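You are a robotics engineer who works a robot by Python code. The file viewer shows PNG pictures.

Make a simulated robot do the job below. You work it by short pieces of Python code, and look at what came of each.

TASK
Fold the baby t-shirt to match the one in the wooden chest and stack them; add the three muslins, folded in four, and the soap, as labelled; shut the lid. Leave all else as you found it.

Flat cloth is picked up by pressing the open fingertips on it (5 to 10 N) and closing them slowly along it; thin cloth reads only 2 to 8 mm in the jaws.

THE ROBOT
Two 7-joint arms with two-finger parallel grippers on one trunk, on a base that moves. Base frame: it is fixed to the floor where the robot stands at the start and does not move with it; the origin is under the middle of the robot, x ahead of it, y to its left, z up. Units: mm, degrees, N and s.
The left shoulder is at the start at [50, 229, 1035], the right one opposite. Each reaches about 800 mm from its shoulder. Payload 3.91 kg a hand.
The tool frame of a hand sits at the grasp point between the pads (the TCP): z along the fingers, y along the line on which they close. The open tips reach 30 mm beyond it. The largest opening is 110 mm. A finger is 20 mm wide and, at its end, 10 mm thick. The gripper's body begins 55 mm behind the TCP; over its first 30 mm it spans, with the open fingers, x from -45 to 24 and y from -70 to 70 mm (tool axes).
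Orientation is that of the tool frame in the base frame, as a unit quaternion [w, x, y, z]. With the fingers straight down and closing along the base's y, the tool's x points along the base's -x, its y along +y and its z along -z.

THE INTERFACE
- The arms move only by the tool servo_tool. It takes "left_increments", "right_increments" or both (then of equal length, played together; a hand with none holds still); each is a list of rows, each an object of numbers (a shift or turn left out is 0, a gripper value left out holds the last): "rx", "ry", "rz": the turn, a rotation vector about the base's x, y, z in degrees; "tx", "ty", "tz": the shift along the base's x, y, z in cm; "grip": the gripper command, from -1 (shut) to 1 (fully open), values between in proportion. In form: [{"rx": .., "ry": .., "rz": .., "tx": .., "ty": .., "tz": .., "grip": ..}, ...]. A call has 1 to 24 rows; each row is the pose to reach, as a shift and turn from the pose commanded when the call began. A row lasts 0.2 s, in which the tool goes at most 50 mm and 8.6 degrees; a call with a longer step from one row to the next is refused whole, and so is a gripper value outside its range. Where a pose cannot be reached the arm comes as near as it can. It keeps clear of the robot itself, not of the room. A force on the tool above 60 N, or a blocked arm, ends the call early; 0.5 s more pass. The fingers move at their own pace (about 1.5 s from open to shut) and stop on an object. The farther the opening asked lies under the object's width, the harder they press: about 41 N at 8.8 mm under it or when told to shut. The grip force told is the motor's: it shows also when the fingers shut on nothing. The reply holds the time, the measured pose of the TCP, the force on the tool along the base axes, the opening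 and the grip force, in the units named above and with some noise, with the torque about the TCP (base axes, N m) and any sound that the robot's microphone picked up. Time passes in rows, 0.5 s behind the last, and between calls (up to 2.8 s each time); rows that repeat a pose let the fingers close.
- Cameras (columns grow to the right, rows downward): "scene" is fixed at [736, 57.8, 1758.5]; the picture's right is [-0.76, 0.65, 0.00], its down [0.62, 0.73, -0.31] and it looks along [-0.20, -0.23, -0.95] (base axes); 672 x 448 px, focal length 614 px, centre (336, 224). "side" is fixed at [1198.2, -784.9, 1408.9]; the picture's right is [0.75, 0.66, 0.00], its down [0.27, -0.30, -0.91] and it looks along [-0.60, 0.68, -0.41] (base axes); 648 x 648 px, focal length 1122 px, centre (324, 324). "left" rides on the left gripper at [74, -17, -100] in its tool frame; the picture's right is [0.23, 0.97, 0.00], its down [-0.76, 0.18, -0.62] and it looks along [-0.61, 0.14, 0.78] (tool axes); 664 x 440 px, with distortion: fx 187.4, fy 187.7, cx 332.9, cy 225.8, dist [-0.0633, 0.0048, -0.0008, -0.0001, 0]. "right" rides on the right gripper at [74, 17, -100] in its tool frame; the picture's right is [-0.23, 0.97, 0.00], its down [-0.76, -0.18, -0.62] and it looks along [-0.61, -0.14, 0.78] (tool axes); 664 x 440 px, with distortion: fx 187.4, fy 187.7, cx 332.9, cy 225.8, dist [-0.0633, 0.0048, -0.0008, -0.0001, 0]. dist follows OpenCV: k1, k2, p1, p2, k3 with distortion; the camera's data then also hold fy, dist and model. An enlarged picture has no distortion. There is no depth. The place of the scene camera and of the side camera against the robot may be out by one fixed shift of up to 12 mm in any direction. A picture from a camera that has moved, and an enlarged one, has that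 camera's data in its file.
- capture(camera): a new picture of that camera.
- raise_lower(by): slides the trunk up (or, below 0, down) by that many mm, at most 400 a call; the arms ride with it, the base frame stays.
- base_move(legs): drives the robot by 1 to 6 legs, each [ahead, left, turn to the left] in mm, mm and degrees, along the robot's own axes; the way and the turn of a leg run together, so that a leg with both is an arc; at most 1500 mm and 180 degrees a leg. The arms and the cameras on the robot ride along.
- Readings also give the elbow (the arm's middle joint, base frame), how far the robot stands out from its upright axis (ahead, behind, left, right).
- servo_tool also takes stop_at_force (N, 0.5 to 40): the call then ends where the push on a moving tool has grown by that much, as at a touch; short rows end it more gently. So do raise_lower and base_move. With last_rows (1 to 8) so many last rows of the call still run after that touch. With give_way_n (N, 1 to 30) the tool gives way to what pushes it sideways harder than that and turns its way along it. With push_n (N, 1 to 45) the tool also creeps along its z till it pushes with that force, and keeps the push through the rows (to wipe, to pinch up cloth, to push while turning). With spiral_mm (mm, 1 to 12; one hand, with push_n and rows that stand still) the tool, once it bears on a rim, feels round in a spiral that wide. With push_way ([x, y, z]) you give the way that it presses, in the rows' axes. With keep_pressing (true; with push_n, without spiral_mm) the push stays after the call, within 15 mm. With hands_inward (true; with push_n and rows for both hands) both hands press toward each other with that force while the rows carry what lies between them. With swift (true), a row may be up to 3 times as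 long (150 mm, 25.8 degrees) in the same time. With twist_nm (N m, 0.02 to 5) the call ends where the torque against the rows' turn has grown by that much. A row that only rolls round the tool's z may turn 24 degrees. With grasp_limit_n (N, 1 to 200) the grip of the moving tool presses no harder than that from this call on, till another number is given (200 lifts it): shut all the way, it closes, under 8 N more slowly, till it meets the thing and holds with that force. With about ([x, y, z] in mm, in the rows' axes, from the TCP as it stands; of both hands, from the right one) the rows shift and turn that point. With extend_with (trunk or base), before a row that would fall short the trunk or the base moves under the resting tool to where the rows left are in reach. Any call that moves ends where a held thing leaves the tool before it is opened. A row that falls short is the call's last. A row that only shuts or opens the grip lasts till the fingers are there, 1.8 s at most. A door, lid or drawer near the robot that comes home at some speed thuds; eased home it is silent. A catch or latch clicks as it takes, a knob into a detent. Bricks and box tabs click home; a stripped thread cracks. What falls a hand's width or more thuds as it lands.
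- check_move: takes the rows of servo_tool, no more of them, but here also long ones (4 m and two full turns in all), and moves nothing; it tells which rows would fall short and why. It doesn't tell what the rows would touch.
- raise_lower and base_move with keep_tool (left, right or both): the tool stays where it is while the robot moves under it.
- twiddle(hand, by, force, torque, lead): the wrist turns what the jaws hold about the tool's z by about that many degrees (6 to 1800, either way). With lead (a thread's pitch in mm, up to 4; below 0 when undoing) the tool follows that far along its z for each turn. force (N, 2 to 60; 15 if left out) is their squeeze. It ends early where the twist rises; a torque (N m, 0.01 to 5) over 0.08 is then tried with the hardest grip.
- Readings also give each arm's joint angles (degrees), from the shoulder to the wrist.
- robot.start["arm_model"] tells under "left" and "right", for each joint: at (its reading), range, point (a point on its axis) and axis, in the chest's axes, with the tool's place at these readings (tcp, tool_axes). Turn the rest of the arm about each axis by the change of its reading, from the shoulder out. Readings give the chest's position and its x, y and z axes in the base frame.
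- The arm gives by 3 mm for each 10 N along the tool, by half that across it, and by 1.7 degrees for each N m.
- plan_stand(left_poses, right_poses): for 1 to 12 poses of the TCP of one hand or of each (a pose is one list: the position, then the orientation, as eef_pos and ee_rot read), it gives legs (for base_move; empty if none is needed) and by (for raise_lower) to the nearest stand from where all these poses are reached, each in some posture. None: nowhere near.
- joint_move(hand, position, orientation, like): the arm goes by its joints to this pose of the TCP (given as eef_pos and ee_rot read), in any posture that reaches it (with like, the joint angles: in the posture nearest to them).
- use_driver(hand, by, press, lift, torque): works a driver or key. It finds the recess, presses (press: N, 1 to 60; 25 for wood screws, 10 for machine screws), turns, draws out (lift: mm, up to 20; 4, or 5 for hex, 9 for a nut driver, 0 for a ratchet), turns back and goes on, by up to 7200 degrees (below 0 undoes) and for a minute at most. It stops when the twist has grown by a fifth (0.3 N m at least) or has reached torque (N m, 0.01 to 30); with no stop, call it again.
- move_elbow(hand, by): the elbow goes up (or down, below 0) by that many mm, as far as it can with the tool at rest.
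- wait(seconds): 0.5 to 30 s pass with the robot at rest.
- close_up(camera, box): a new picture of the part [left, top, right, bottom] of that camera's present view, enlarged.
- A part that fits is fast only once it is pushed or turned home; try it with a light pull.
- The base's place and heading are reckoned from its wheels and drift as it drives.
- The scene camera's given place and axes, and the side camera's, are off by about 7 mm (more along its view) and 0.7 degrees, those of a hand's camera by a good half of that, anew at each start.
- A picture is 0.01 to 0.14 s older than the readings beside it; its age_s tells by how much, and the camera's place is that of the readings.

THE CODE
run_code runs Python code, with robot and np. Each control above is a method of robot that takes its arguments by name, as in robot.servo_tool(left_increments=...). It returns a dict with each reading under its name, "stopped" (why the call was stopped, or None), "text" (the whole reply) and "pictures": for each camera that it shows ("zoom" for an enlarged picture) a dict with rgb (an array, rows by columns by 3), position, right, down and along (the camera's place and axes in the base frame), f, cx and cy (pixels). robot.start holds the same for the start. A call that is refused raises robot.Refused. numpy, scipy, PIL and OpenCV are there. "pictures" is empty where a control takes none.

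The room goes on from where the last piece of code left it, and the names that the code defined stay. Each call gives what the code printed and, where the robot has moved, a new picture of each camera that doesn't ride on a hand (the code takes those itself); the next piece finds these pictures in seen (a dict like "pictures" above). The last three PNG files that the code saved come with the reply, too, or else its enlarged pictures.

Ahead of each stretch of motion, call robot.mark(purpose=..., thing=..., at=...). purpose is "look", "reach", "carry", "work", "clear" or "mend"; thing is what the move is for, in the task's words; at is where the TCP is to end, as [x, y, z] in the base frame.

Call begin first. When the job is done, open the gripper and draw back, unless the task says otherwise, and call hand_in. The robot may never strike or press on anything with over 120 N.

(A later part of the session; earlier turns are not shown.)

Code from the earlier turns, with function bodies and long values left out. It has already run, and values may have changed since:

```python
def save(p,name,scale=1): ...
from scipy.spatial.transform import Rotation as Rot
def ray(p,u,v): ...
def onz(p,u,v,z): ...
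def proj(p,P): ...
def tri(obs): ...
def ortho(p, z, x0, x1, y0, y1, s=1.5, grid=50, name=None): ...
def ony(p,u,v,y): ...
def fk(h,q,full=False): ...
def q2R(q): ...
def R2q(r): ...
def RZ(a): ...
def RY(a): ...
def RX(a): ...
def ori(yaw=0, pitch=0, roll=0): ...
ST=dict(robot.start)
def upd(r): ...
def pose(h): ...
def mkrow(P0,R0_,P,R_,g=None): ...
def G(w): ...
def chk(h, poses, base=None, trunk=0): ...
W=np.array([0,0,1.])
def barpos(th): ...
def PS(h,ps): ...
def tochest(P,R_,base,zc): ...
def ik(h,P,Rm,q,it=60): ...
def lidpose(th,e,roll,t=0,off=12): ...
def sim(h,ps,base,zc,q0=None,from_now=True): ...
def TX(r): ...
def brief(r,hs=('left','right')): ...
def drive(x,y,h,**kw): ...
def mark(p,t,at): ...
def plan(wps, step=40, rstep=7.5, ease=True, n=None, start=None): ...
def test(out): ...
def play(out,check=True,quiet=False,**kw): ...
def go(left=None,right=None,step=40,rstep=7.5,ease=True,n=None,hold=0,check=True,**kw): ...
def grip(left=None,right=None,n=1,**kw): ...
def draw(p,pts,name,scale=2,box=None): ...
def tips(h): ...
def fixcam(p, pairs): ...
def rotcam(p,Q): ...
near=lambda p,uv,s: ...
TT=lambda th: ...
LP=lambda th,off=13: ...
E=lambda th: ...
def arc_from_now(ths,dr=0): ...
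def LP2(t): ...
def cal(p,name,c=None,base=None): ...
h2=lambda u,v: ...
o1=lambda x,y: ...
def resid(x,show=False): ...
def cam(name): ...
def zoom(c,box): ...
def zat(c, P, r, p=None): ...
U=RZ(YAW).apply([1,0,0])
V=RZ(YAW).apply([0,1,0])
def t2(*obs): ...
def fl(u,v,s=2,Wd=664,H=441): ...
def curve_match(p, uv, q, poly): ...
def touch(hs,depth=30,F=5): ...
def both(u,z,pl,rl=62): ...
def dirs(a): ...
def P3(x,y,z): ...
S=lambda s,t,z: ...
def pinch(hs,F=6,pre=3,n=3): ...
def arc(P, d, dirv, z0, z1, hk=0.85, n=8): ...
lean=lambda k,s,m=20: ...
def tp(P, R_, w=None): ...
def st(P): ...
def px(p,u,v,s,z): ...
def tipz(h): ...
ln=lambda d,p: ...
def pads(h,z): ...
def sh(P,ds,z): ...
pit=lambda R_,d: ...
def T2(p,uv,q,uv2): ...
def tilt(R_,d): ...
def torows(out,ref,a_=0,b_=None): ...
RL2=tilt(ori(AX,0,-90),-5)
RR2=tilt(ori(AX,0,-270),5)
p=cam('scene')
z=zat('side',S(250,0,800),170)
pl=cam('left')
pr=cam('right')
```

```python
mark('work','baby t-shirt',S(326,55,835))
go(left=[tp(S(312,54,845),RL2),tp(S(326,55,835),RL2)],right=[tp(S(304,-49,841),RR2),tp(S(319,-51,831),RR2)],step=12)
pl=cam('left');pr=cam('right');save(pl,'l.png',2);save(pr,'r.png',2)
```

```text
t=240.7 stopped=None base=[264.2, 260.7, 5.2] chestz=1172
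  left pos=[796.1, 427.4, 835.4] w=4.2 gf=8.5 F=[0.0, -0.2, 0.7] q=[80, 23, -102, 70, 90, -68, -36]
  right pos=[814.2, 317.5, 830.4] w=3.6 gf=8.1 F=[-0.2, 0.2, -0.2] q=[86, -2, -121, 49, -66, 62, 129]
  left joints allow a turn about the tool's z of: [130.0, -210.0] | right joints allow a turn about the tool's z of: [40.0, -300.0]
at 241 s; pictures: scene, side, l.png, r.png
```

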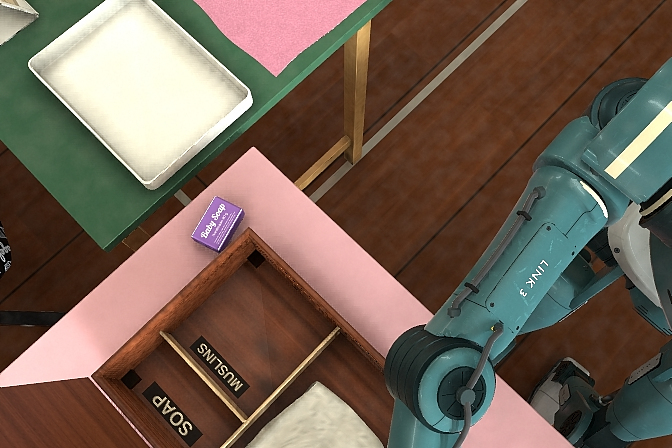

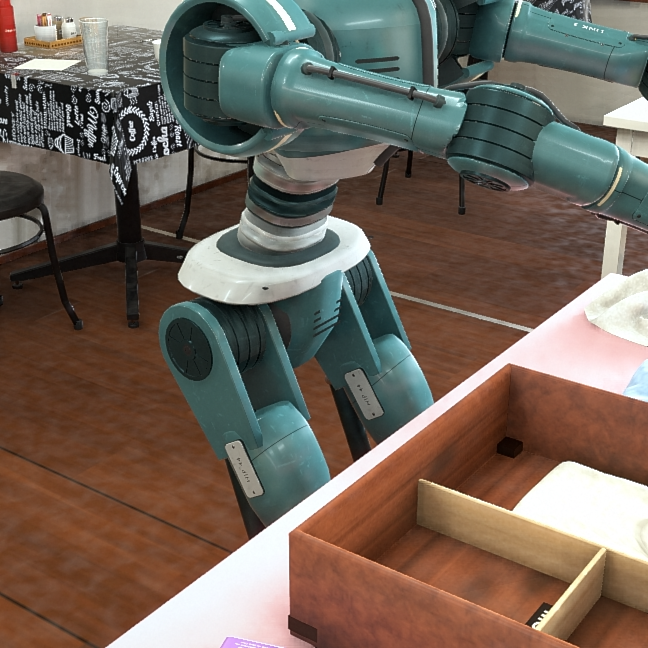

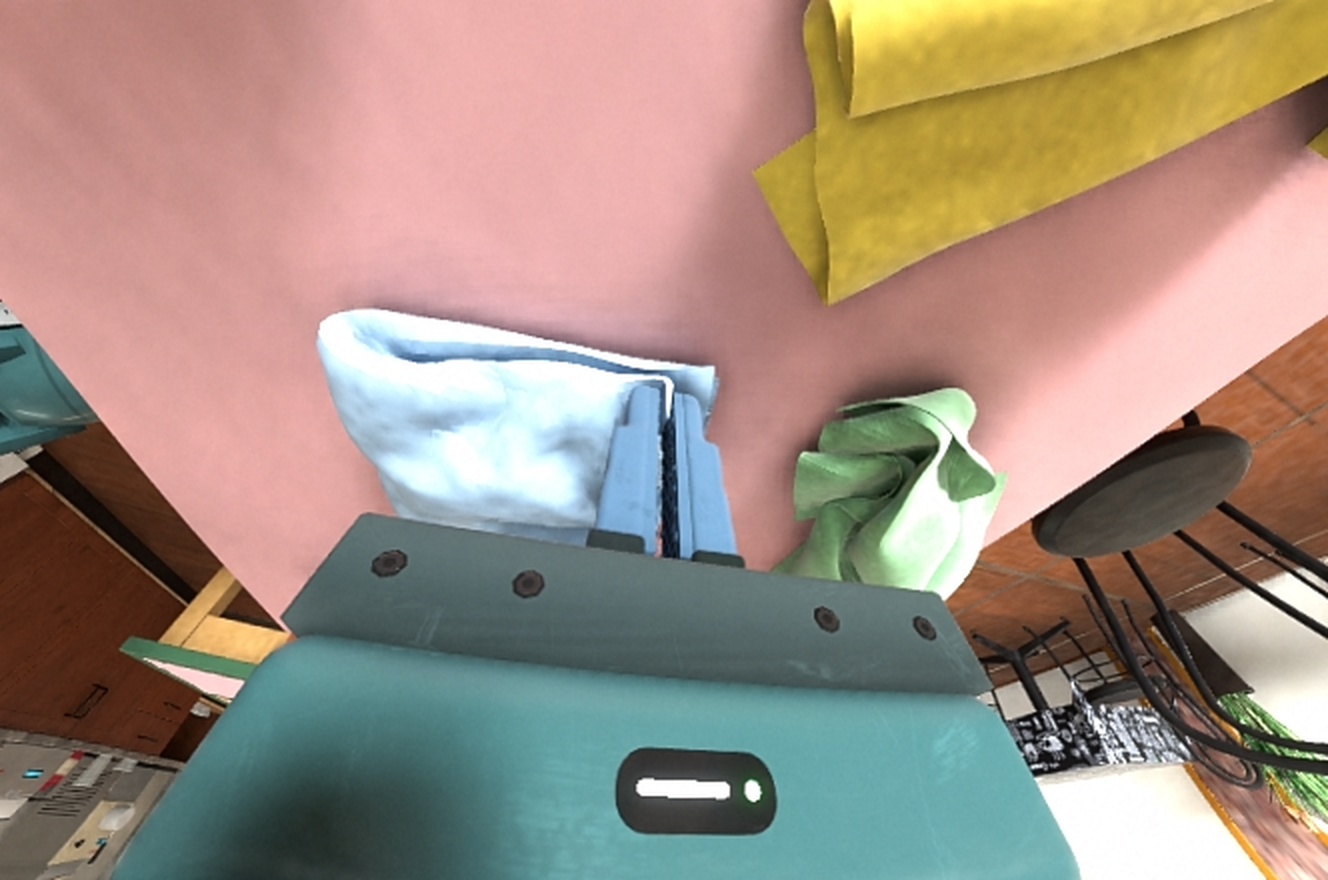

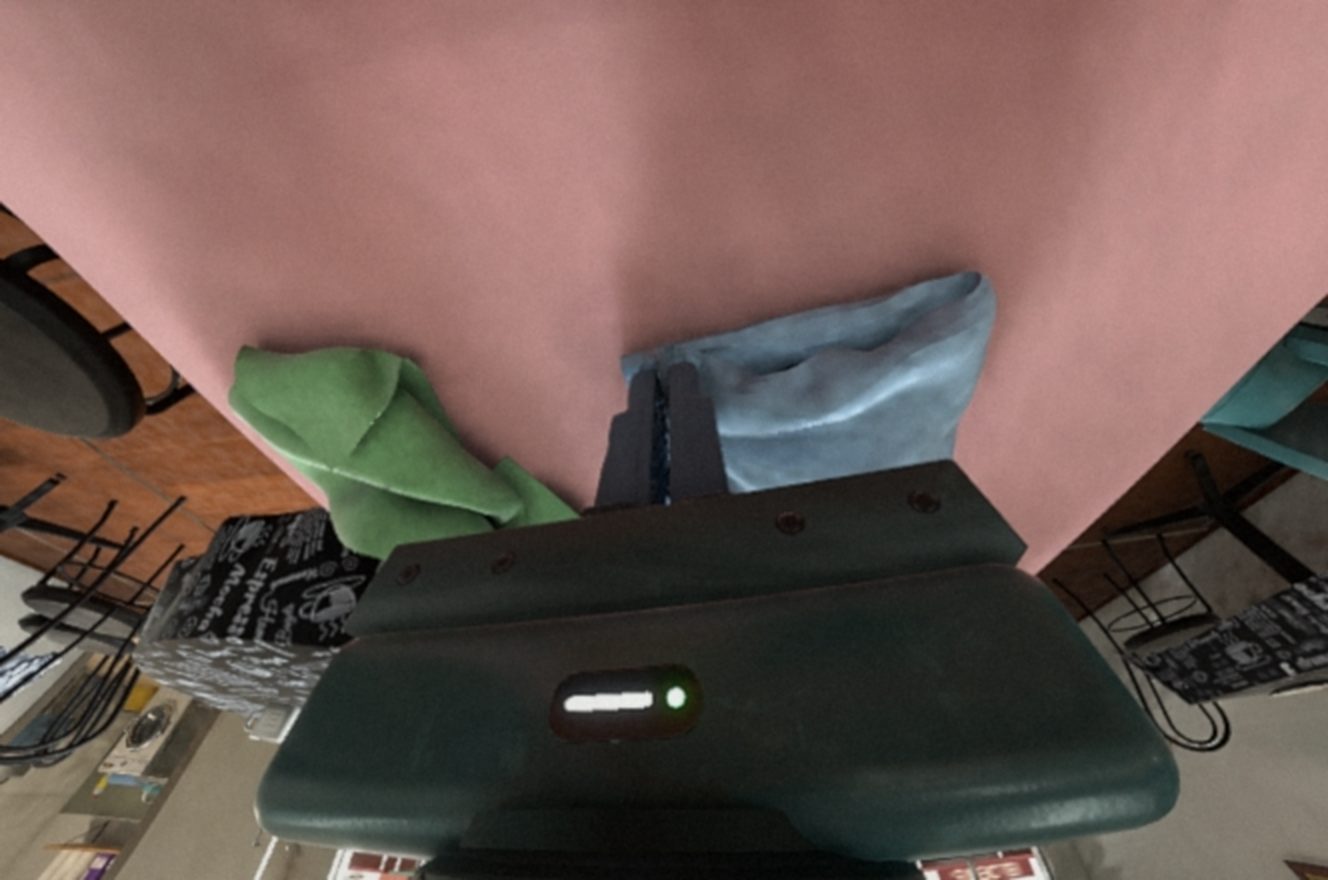

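```python
mark('reach','baby t-shirt',S(318,57,858))
grip(left=22,right=22)
go(left=[tp(S(324,56,850),RL2,30),tp(S(320,57,860),RL2,60)],right=[tp(S(317,-50,846),RR2,30),tp(S(313,-48,856),RR2,60)],step=12,hold=2)
pl=cam('left');pr=cam('right')
draw(pl,pads('left',785),'l.png',2);draw(pr,pads('right',782),'r.png',2)
```

```text
t=241.3 stopped=None base=[264.2, 260.7, 5.2] chestz=1172
  left pos=[796.1, 427.4, 835.4] w=22.3 gf=0.1 F=[0.1, 0.2, 0.5] q=[80, 23, -102, 70, 90, -68, -36]
  right pos=[814.2, 317.5, 830.3] w=21.6 gf=0.1 F=[0.2, -0.1, -0.3] q=[86, -2, -121, 49, -66, 62, 129]
  left joints allow a turn about the tool's z of: [130.0, -210.0] | right joints allow a turn about the tool's z of: [40.0, -300.0]
t=242.6 stopped=None base=[264.2, 260.7, 5.2] chestz=1172
  left pos=[790.2, 427.9, 859.9] w=60.3 gf=0.0 F=[0.2, 0.3, 0.5] q=[82, 25, -101, 74, 90, -70, -34]
  right pos=[807.5, 318.6, 856.3] w=59.6 gf=0.1 F=[0.1, 0.1, -0.2] q=[90, 0, -121, 55, -66, 62, 132]
  left joints allow a turn about the tool's z of: [130.0, -200.0] | right joints allow a turn about the tool's z of: [40.0, -300.0]
at 243 s; pictures: scene, side, l.png, r.png
```

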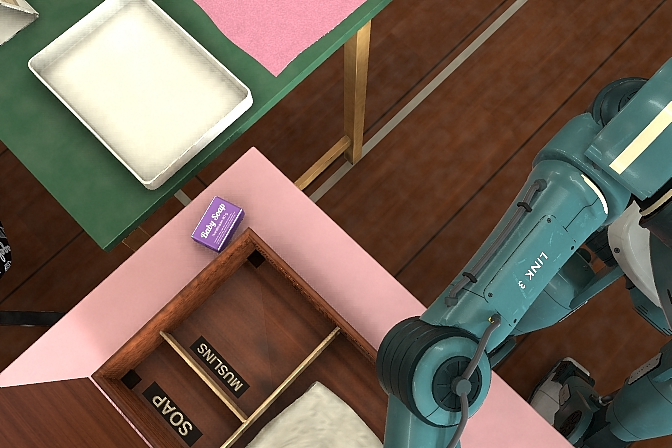

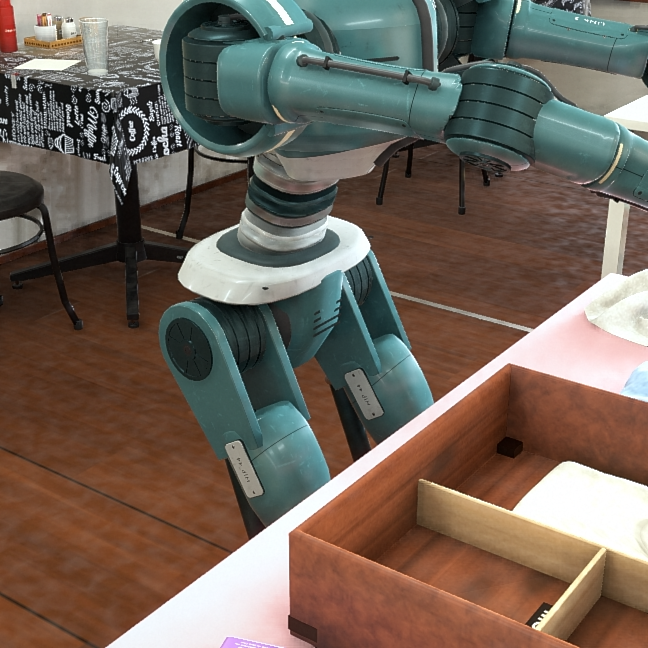

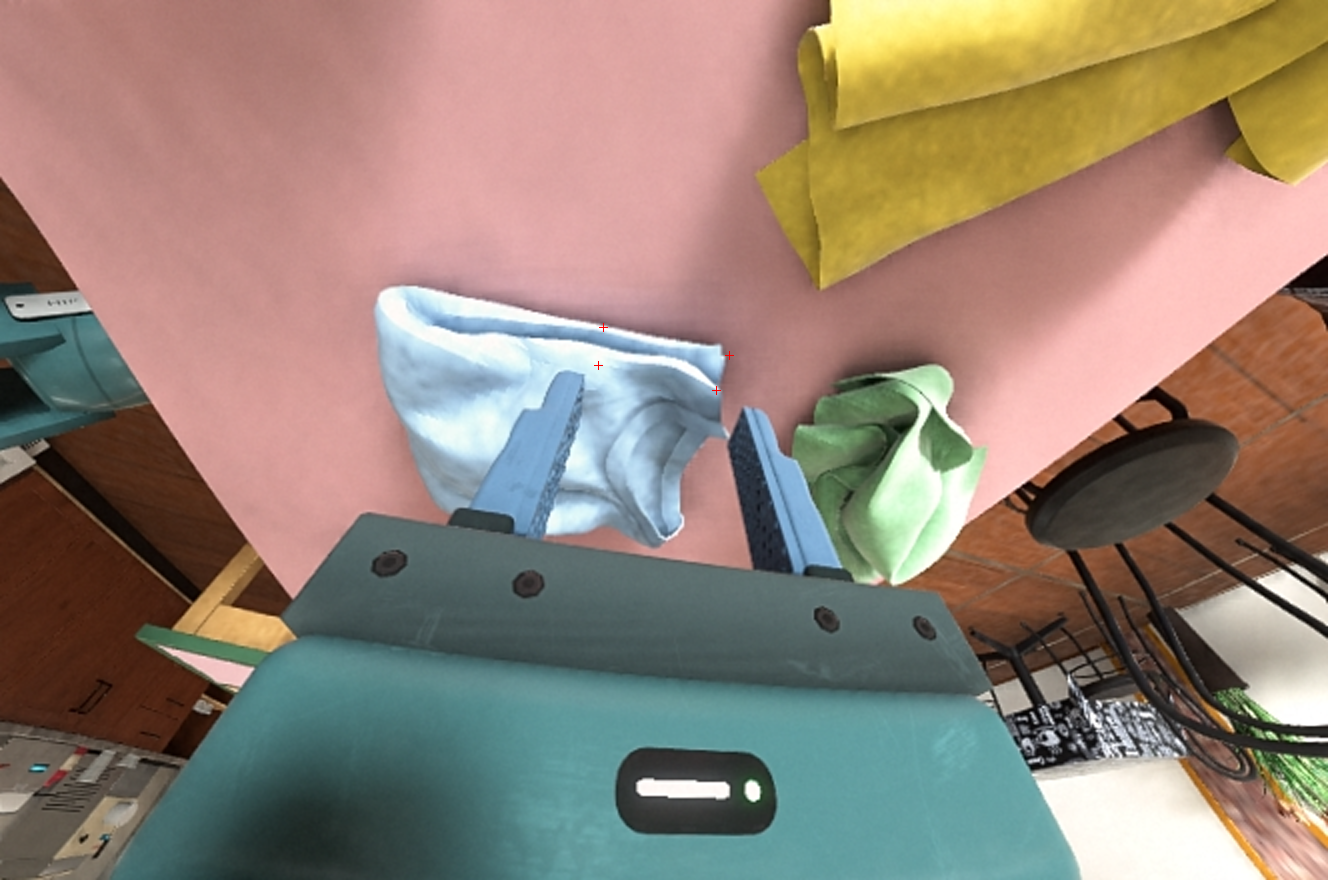

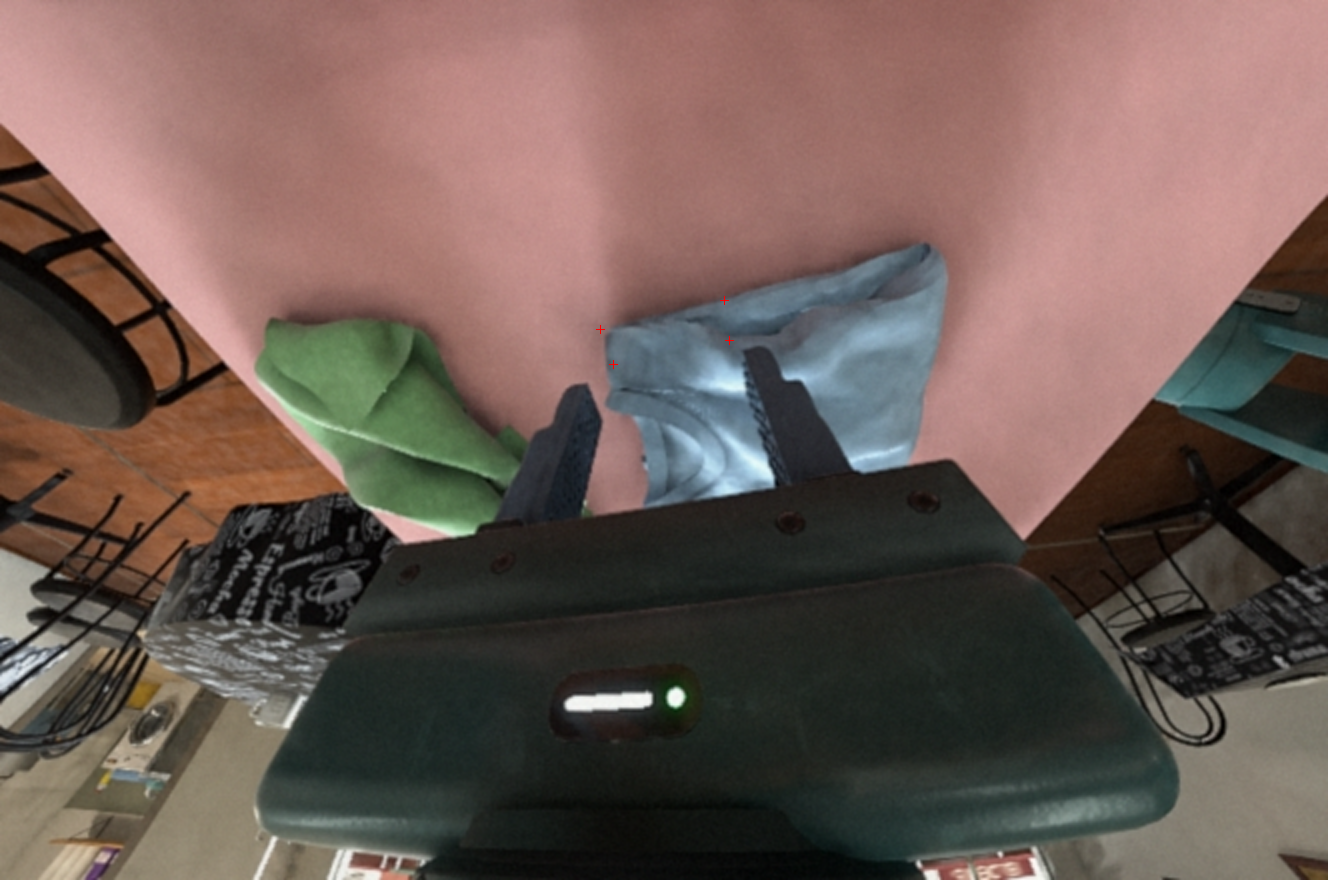

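```python
zl=zat('left',S(320,45,800),60);zr=zat('right',S(320,-45,800),60)
save(zl,'zl.png');save(zr,'zr.png');print(zl['rgb'].shape,zr['rgb'].shape)
```

```text
(441, 664, 3) (441, 664, 3)
at 243 s; pictures: zl.png, zr.png
```

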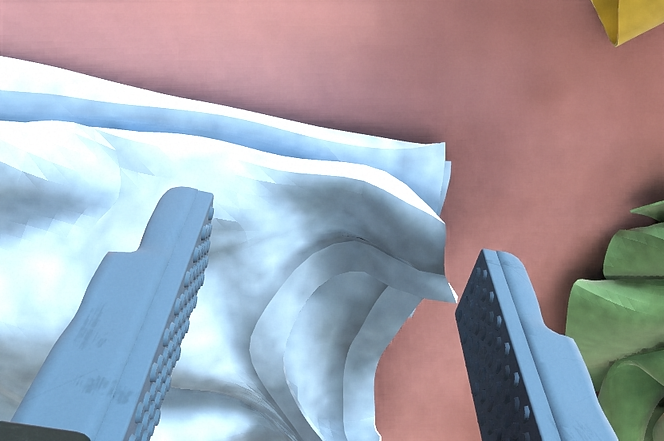

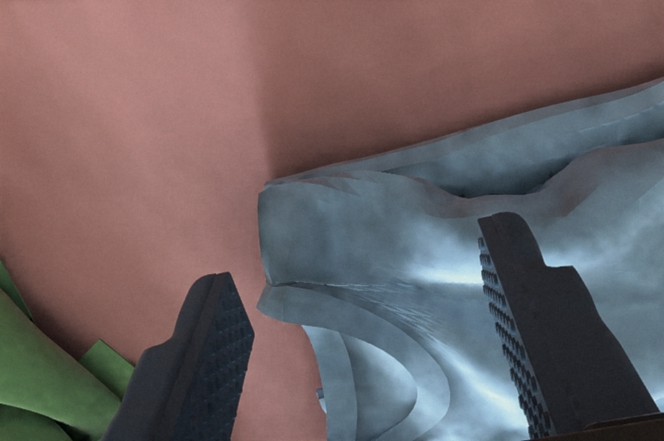

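```python
for nm,p,u,v,zs in [('hemL',zl,444,143,(787,795)),('shL',zl,444,222,(800,810)),('neckL',zl,456,303,(800,810)),('hemR',zr,265,183,(782,790)),('shR',zr,259,193,(795,805)),('neckR',zr,257,305,(800,810))]:
    print(nm,[st(onz(p,u,v,z)) for z in zs])
print('foldL',st(px(pl,378,305,2,795)),'foldR',st(px(pr,945,270,2,795)))
print('edgeL',st(px(pl,600,326,2,790)),'edgeR',st(px(pr,725,305,2,786)))
print('topedgeL',st(px(pl,600,348,2,812)),'topedgeR',st(px(pr,740,338,2,810)))
```

```text
hemL [(345, 71), (343, 75)]
shL [(349, 55), (346, 61)]
neckL [(361, 28), (357, 36)]
hemR [(338, -58), (336, -61)]
shR [(337, -61), (335, -65)]
neckR [(349, -28), (346, -35)]
foldL (195, 63) foldR (192, -56)
edgeL (289, 70) edgeR (283, -57)
topedgeL (292, 71) topedgeR (281, -53)
at 243 s; pictures: none, as the robot has not moved
```

```python
RL3=tilt(ori(12,-3,-90),-3);RR3=tilt(ori(12,-3,-270),3)
print(RL3.apply([0,0,1]),RR3.apply([0,0,1]))
mark('reach','baby t-shirt',S(325,55,818))
go(left=[tp(S(326,55,845),RL3,60),tp(S(326,55,826),RL3,60)],right=[tp(S(318,-47,841),RR3,60),tp(S(318,-47,822),RR3,60)],step=20)
r=brief(robot.servo_tool(left_increments=[dict(grip=G(60))]*4,right_increments=[dict(grip=G(60))]*4,push_n=8,keep_pressing=True))
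print(tipz('left'),tipz('right'))
zl=zat('left',S(326,55,790),60);zr=zat('right',S(318,-47,790),60)
save(zl,'zl.png',1.5);save(zr,'zr.png',1.5)
```

```text
[-0.03961301 -0.06184767 -0.99729919] [-0.06277113  0.0400832  -0.9972227 ]
t=243.7 stopped=None base=[264.2, 260.7, 5.2] chestz=1172
  left pos=[797.7, 426.5, 826.2] w=60.3 gf=0.1 F=[-0.2, 0.1, 0.3] q=[79, 21, -101, 65, 91, -71, -39]
  right pos=[812.6, 322.3, 822.2] w=59.6 gf=0.0 F=[-0.3, -0.3, 0.1] q=[84, -6, -121, 41, -66, 66, 126]
  left joints allow a turn about the tool's z of: [130.0, -210.0] | right joints allow a turn about the tool's z of: [50.0, -300.0]
t=244.7 stopped=None base=[264.2, 260.7, 5.2] chestz=1172
  left pos=[797.4, 426.3, 819.7] w=60.3 gf=0.2 F=[-0.1, 0.8, 5.6] q=[78, 20, -101, 64, 90, -71, -40]
  right pos=[812.6, 322.4, 813.6] w=59.6 gf=0.5 F=[0.2, -0.1, 6.4] q=[82, -7, -121, 39, -66, 66, 125]
  left joints allow a turn about the tool's z of: [130.0, -210.0] | right joints allow a turn about the tool's z of: [50.0, -290.0]
[796.32489932 424.31488496 819.78506265] [810.793861   323.78911627 813.68665485]
at 245 s; pictures: scene, side, zl.png, zr.png
```

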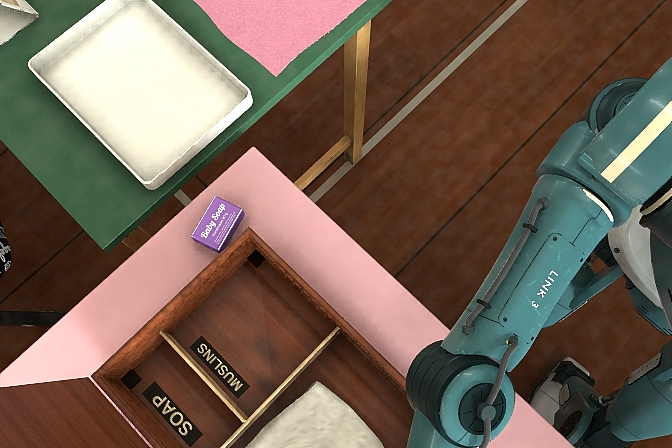

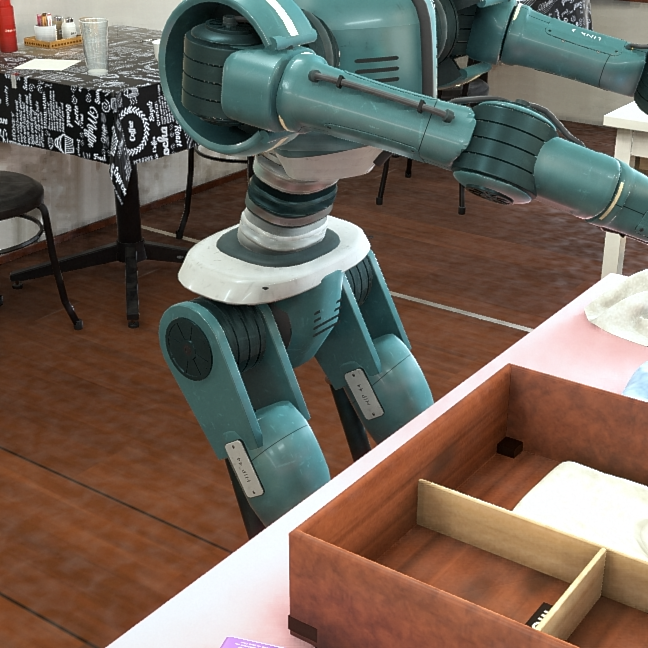

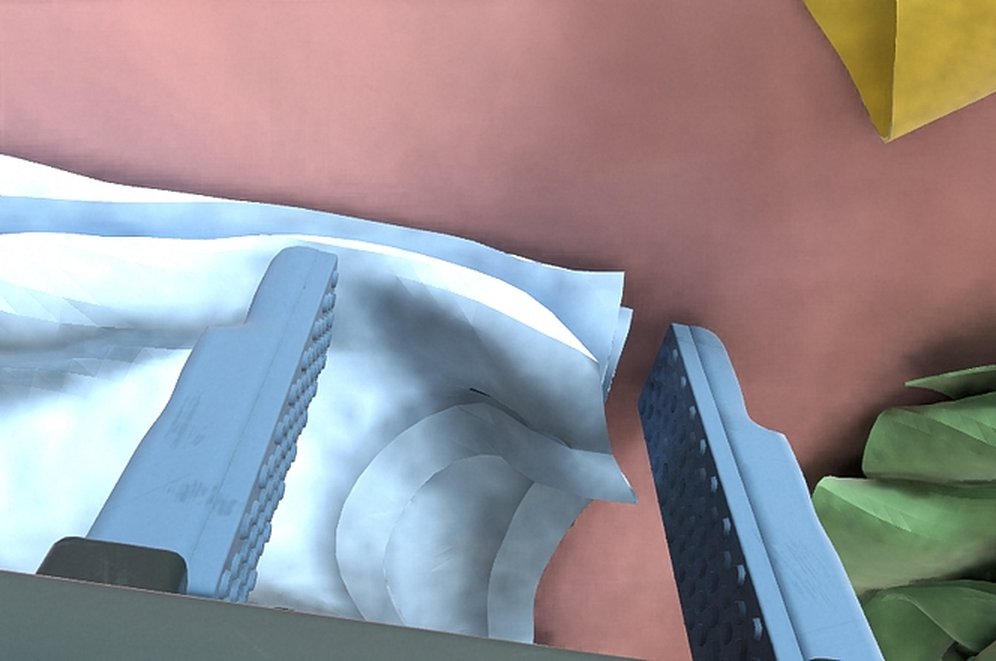

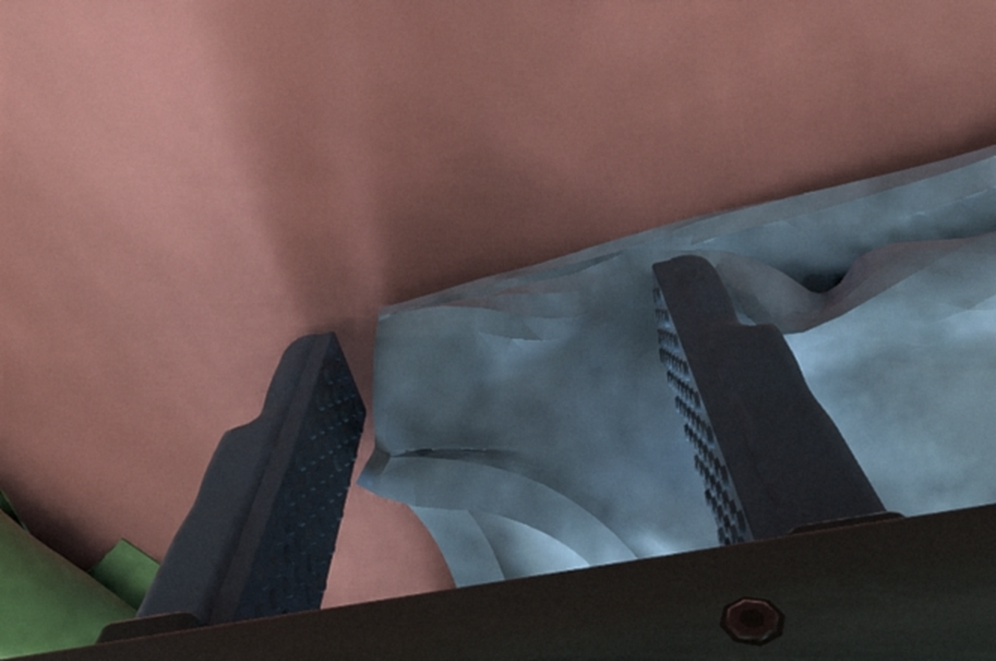

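```python
mark('work','baby t-shirt',pose('left')[0])
pinch(['left','right'],F=8,pre=1,n=4)
zl=zat('left',S(326,55,790),70);zr=zat('right',S(318,-47,790),70)
save(zl,'zl.png',1.5);save(zr,'zr.png',1.5)
```

```text
t=248.2 stopped=None base=[264.2, 260.7, 5.2] chestz=1172
  left pos=[797.0, 425.2, 820.7] w=7.3 gf=37.1 F=[-2.2, -0.2, 9.2] q=[78, 20, -101, 63, 90, -71, -40]
  right pos=[812.2, 324.1, 815.1] w=8.0 gf=38.3 F=[-2.1, 1.0, 7.9] q=[82, -8, -121, 38, -66, 66, 125]
  left joints allow a turn about the tool's z of: [130.0, -210.0] | right joints allow a turn about the tool's z of: [50.0, -290.0]
at 248 s; pictures: scene, side, zl.png, zr.png
```

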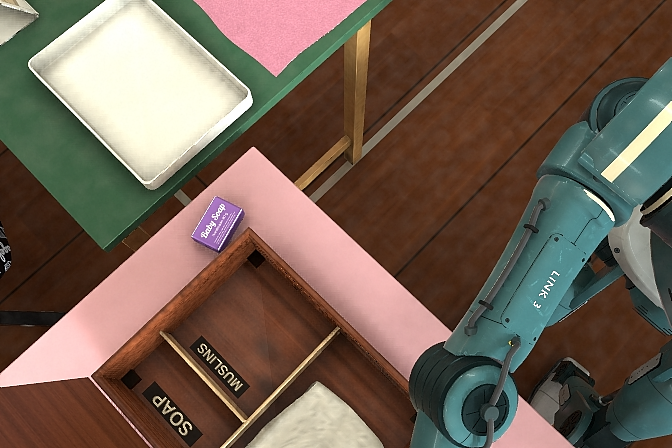

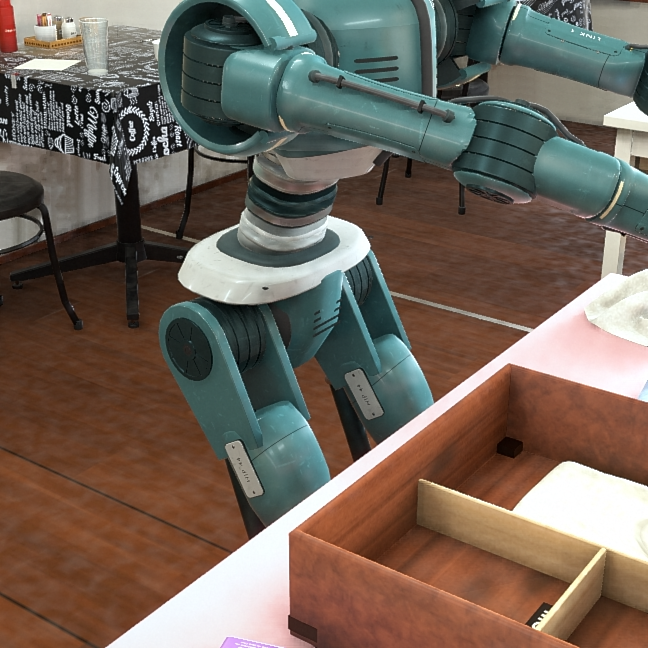

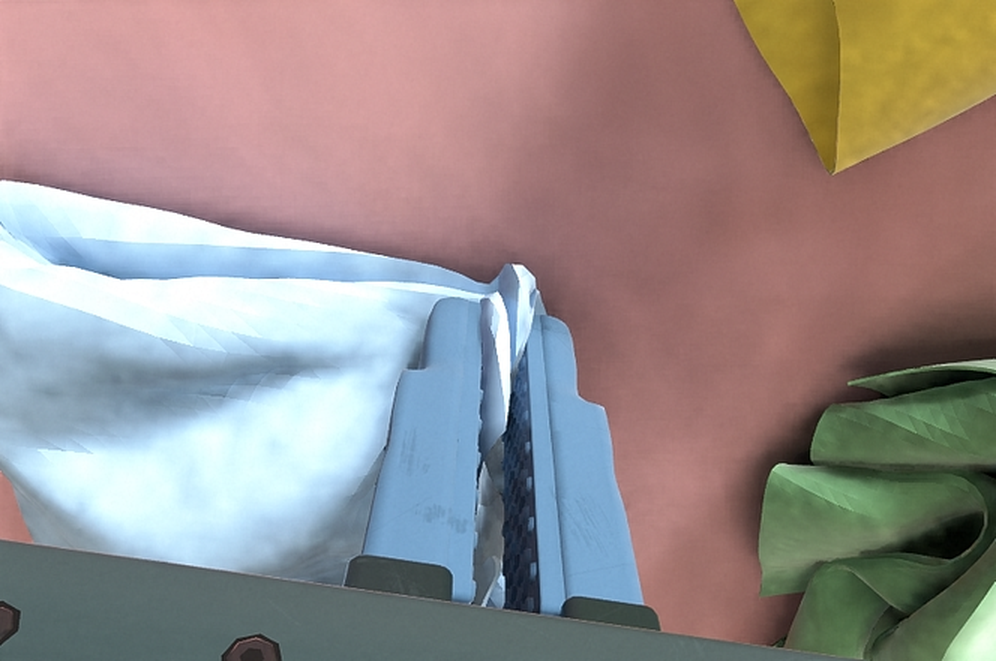

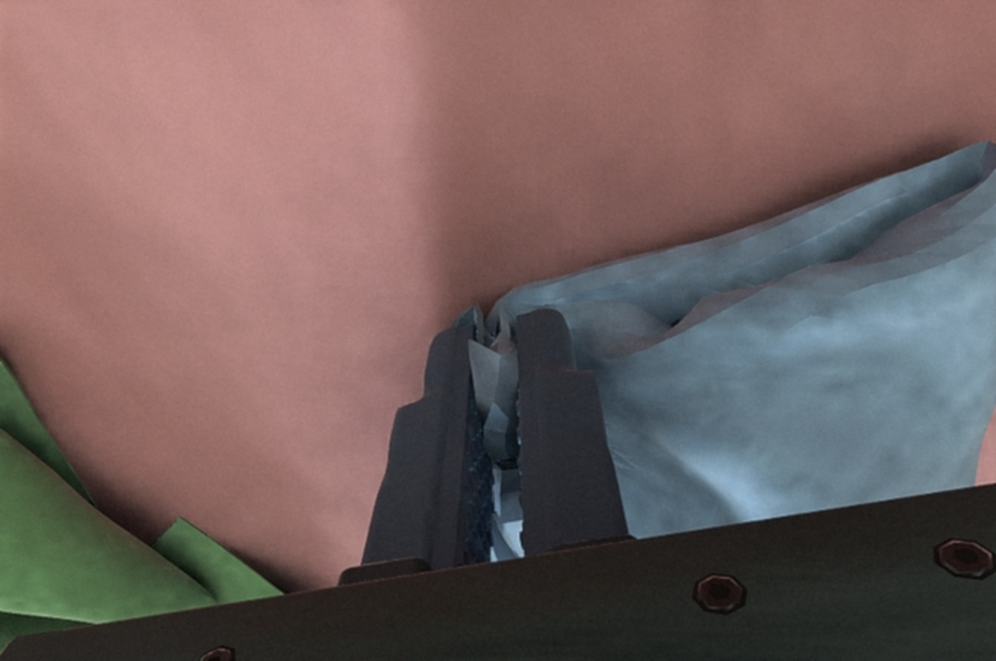

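```python
mark('carry','baby t-shirt',S(300,55,890))
RL4=ori(12,0,-90);RR4=ori(12,0,-270)
go(left=[tp(S(322,55,845),RL3),tp(S(300,55,890),RL3)],right=[tp(S(314,-47,840),RR3),tp(S(293,-47,885),RR3)],step=20)
pl=cam('left');pr=cam('right');save(pl,'l.png',2);save(pr,'r.png',2)
```

```text
t=249.7 stopped=None base=[264.2, 260.7, 5.2] chestz=1171
  left pos=[772.6, 421.8, 885.2] w=7.1 gf=36.9 F=[0.4, -0.6, -0.2] q=[85, 26, -100, 78, 92, -76, -32]
  right pos=[789.2, 315.2, 880.5] w=7.8 gf=37.1 F=[-0.2, 0.7, -0.4] q=[94, 0, -120, 60, -66, 66, 136]
  left joints allow a turn about the tool's z of: [140.0, -200.0] | right joints allow a turn about the tool's z of: [40.0, -310.0]
at 250 s; pictures: scene, side, l.png, r.png
```

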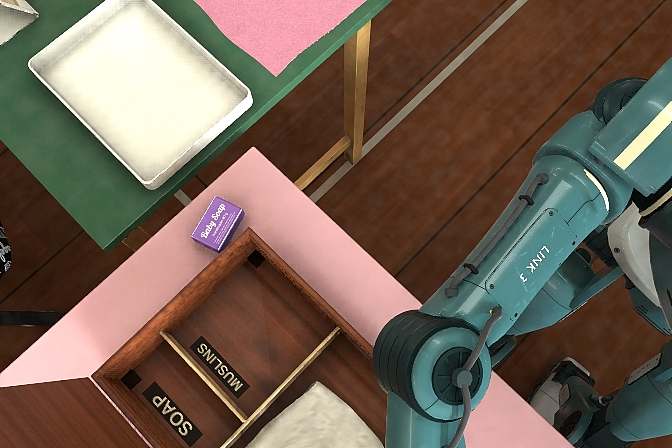

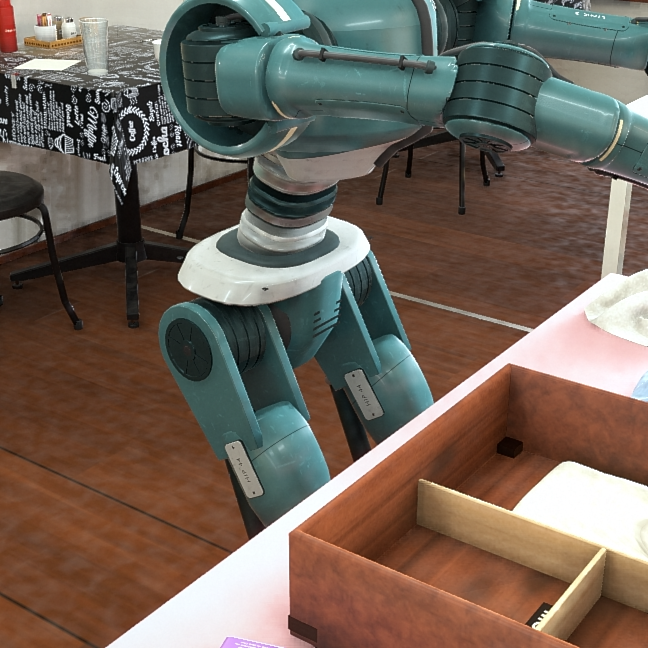

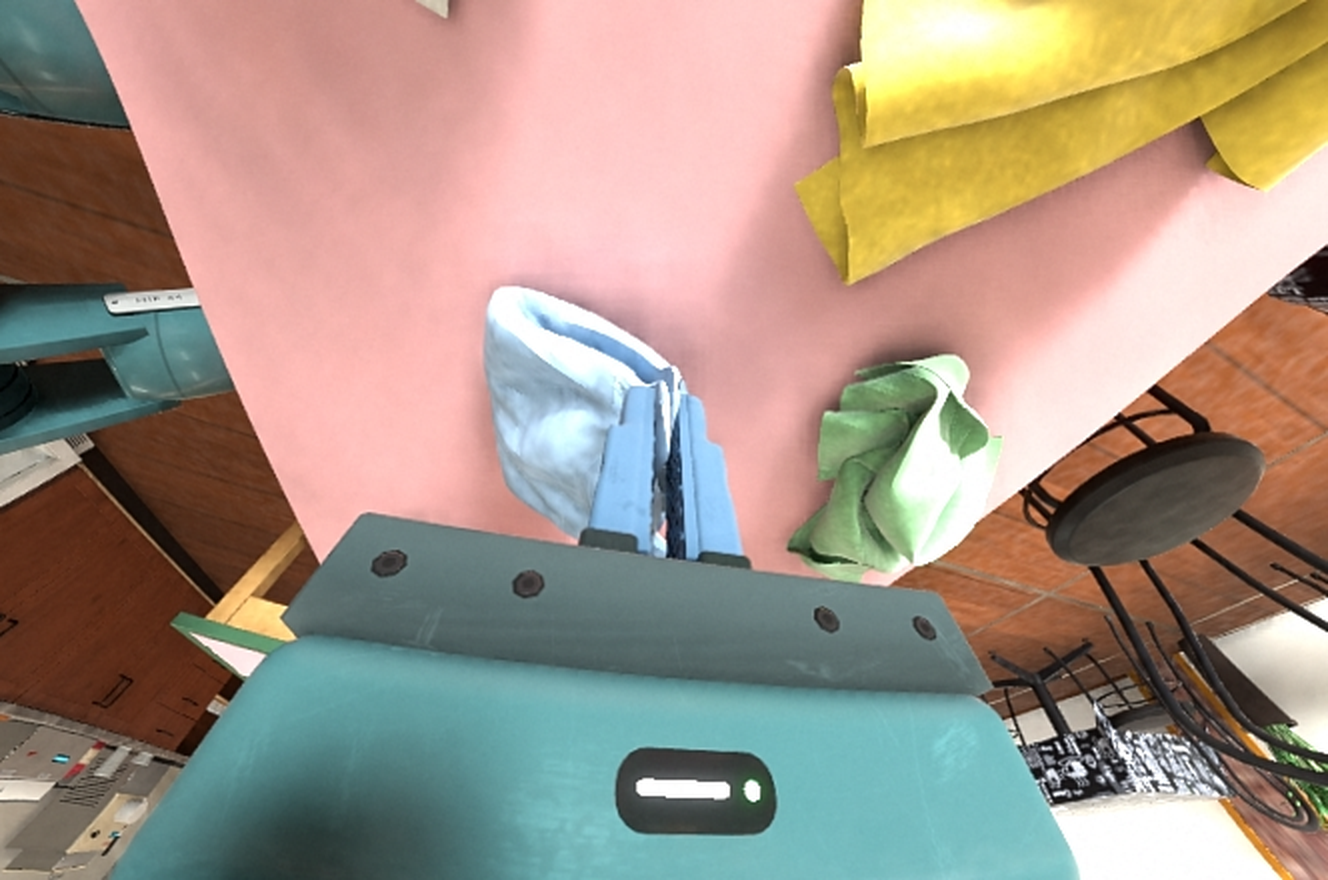

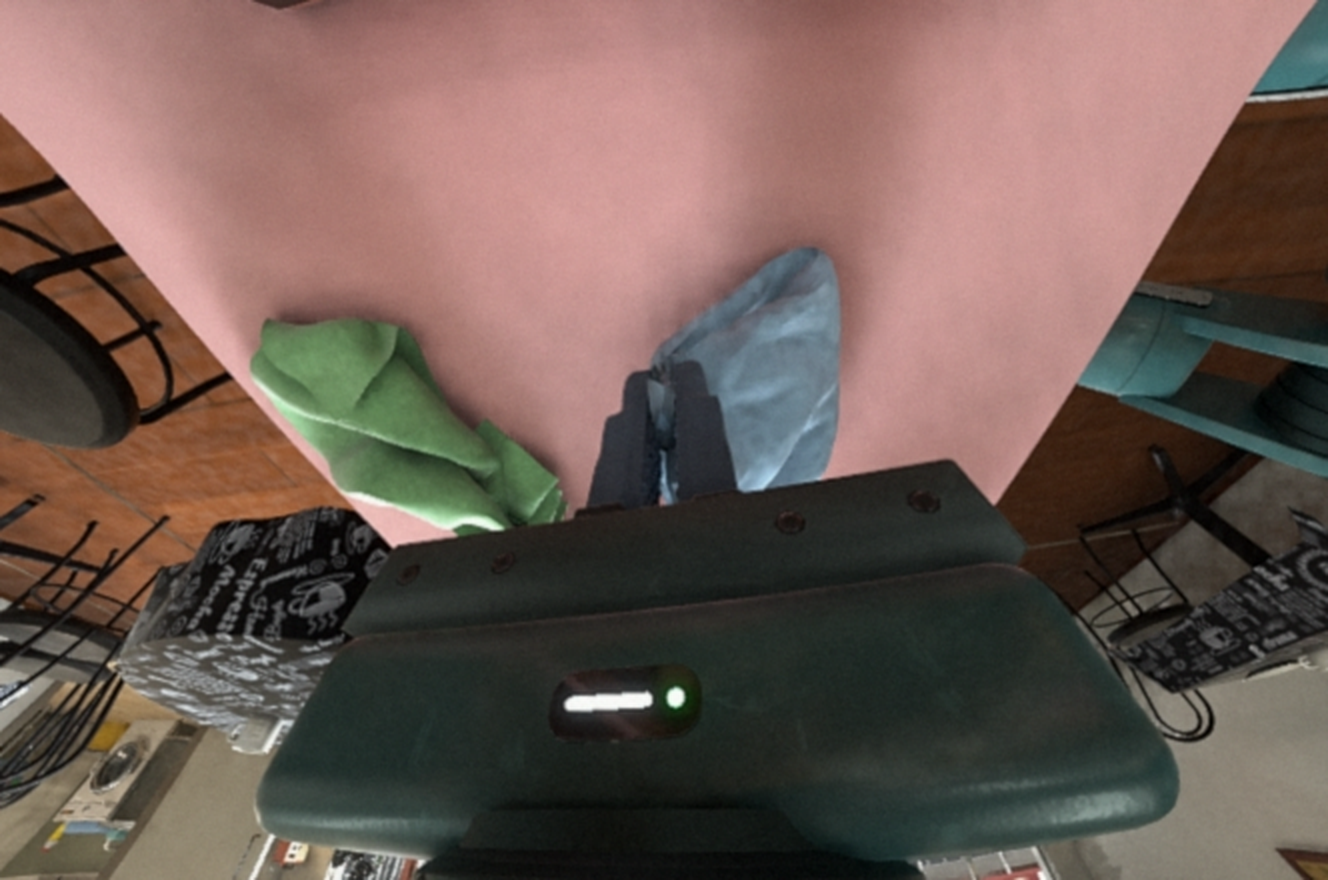

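```python
FLc=np.array([626.,159,0])
CH=lambda u,v,z: FLc+u*U+v*V+z*W
def uv(P): d=np.array(P)-FLc;return round(d@U),round(d@V),round(P[2])
print(U,V)
bx,by,bh=ST['robot x, y, heading']
def rel(P,b): return RZ(-b[2]).apply(np.array(P)-[b[0],b[1],0])
def unrel(Q,b): return RZ(b[2]).apply(Q)+[b[0],b[1],0]
B1=(285,45,5.6);B0=(bx,by,bh)
print(np.linalg.norm(tipz('left')-tipz('right')))
# the left arm's frame reads about (+6,-6,+4) against the right's
OFFL=np.array([6,-6,4.])
tl=CH(90,-96+55,1060)+OFFL;tr_=CH(90,-96-55,1060)
print(np.linalg.norm(tl-tr_), tipz('left')-tipz('right'), tl-tr_)
pl_=unrel(rel(tl,B1),B0);pr_=unrel(rel(tr_,B1),B0);print(pl_,pr_)
RLc=ori(5.2,5,-90);RRc=ori(5.2,5,-270)
o=plan({'left':[tp(S(255,45,960),RL3),tp(pl_,RLc)],'right':[tp(S(248,-57,956),RR3),tp(pr_,RRc)]},30)
print(test(o))
```

```text
[0.9952274 0.0975829 0.       ] [-0.0975829  0.9952274  0.       ]
105.01295954718235
103.66045728406714 [-15.95738291 103.68695292   4.70099971] [ -4.73411897 103.475014     4.        ]
[ 705.29105163  333.60054267 1064.        ] [ 709.30266923  230.09500017 1060.        ]
every row is in reach
at 250 s; pictures: scene, side
```

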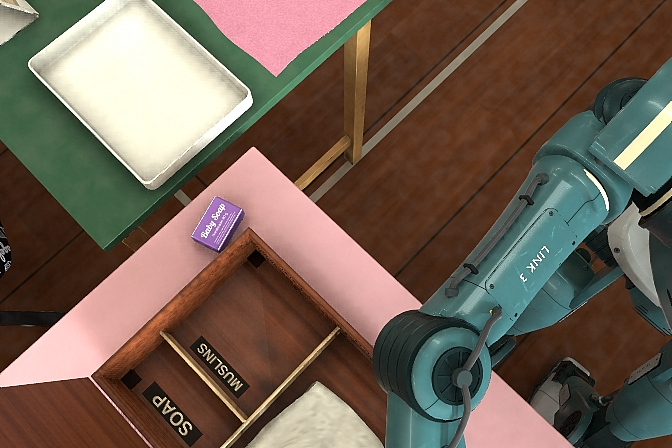

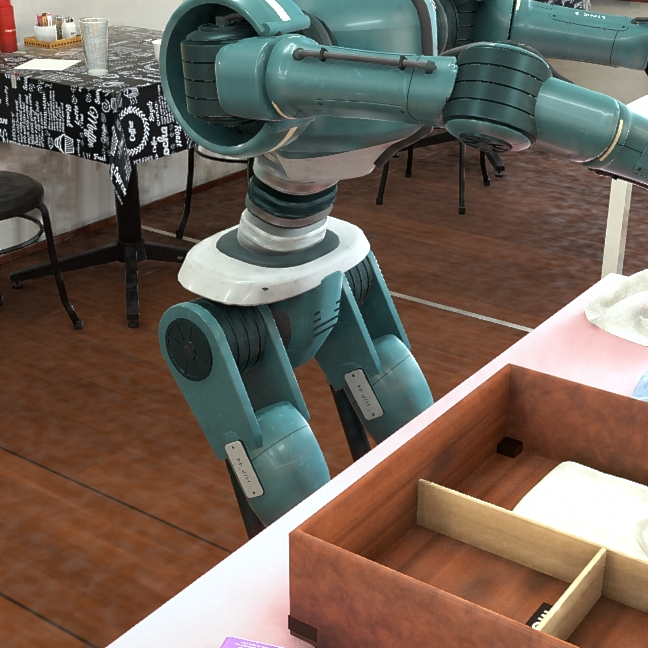

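```python
def oriT(yaw,pitch,roll,t): return Rot.from_rotvec(RZ(yaw).apply([1,0,0])*np.radians(t))*ori(yaw,pitch,roll)
RLc=oriT(5.2,3,-90,-3);RRc=oriT(5.2,3,-270,3)
mark('carry','baby t-shirt',tl)
go(left=[tp(S(260,50,960),RL3),tp(pl_,RLc)],right=[tp(S(253,-52,956),RR3),tp(pr_,RRc)],step=30)
drive(*B1)
pl=cam('left');pr=cam('right');save(pl,'l.png',2);save(pr,'r.png',2)
print(uv(tipz('left')),uv(tipz('right')))
```

```text
t=252.0 stopped=None base=[264.2, 260.8, 5.2] chestz=1173
  left pos=[703.0, 334.9, 1064.6] w=7.1 gf=36.7 F=[0.1, 0.0, 0.1] q=[102, 22, -90, 97, 99, -90, -15]
  right pos=[706.9, 229.1, 1060.7] w=7.8 gf=36.9 F=[0.1, 0.0, -0.3] q=[123, 24, -116, 102, -64, 71, 157]
  left joints allow a turn about the tool's z of: [150.0, -190.0] | right joints allow a turn about the tool's z of: [30.0, -330.0]
t=254.6 stopped=None base=[281.0, 60.6, 5.2] chestz=1173
  left pos=[721.3, 136.2, 1063.9] w=7.1 gf=36.9 F=[0.2, 0.7, 0.0] q=[101, 22, -90, 97, 99, -90, -15]
  right pos=[725.8, 30.6, 1060.2] w=7.8 gf=37.4 F=[-0.1, 0.1, -0.3] q=[123, 24, -116, 102, -64, 71, 157]
(94, -34, 1064) (88, -136, 1060)
at 255 s; pictures: scene, side, l.png, r.png
```

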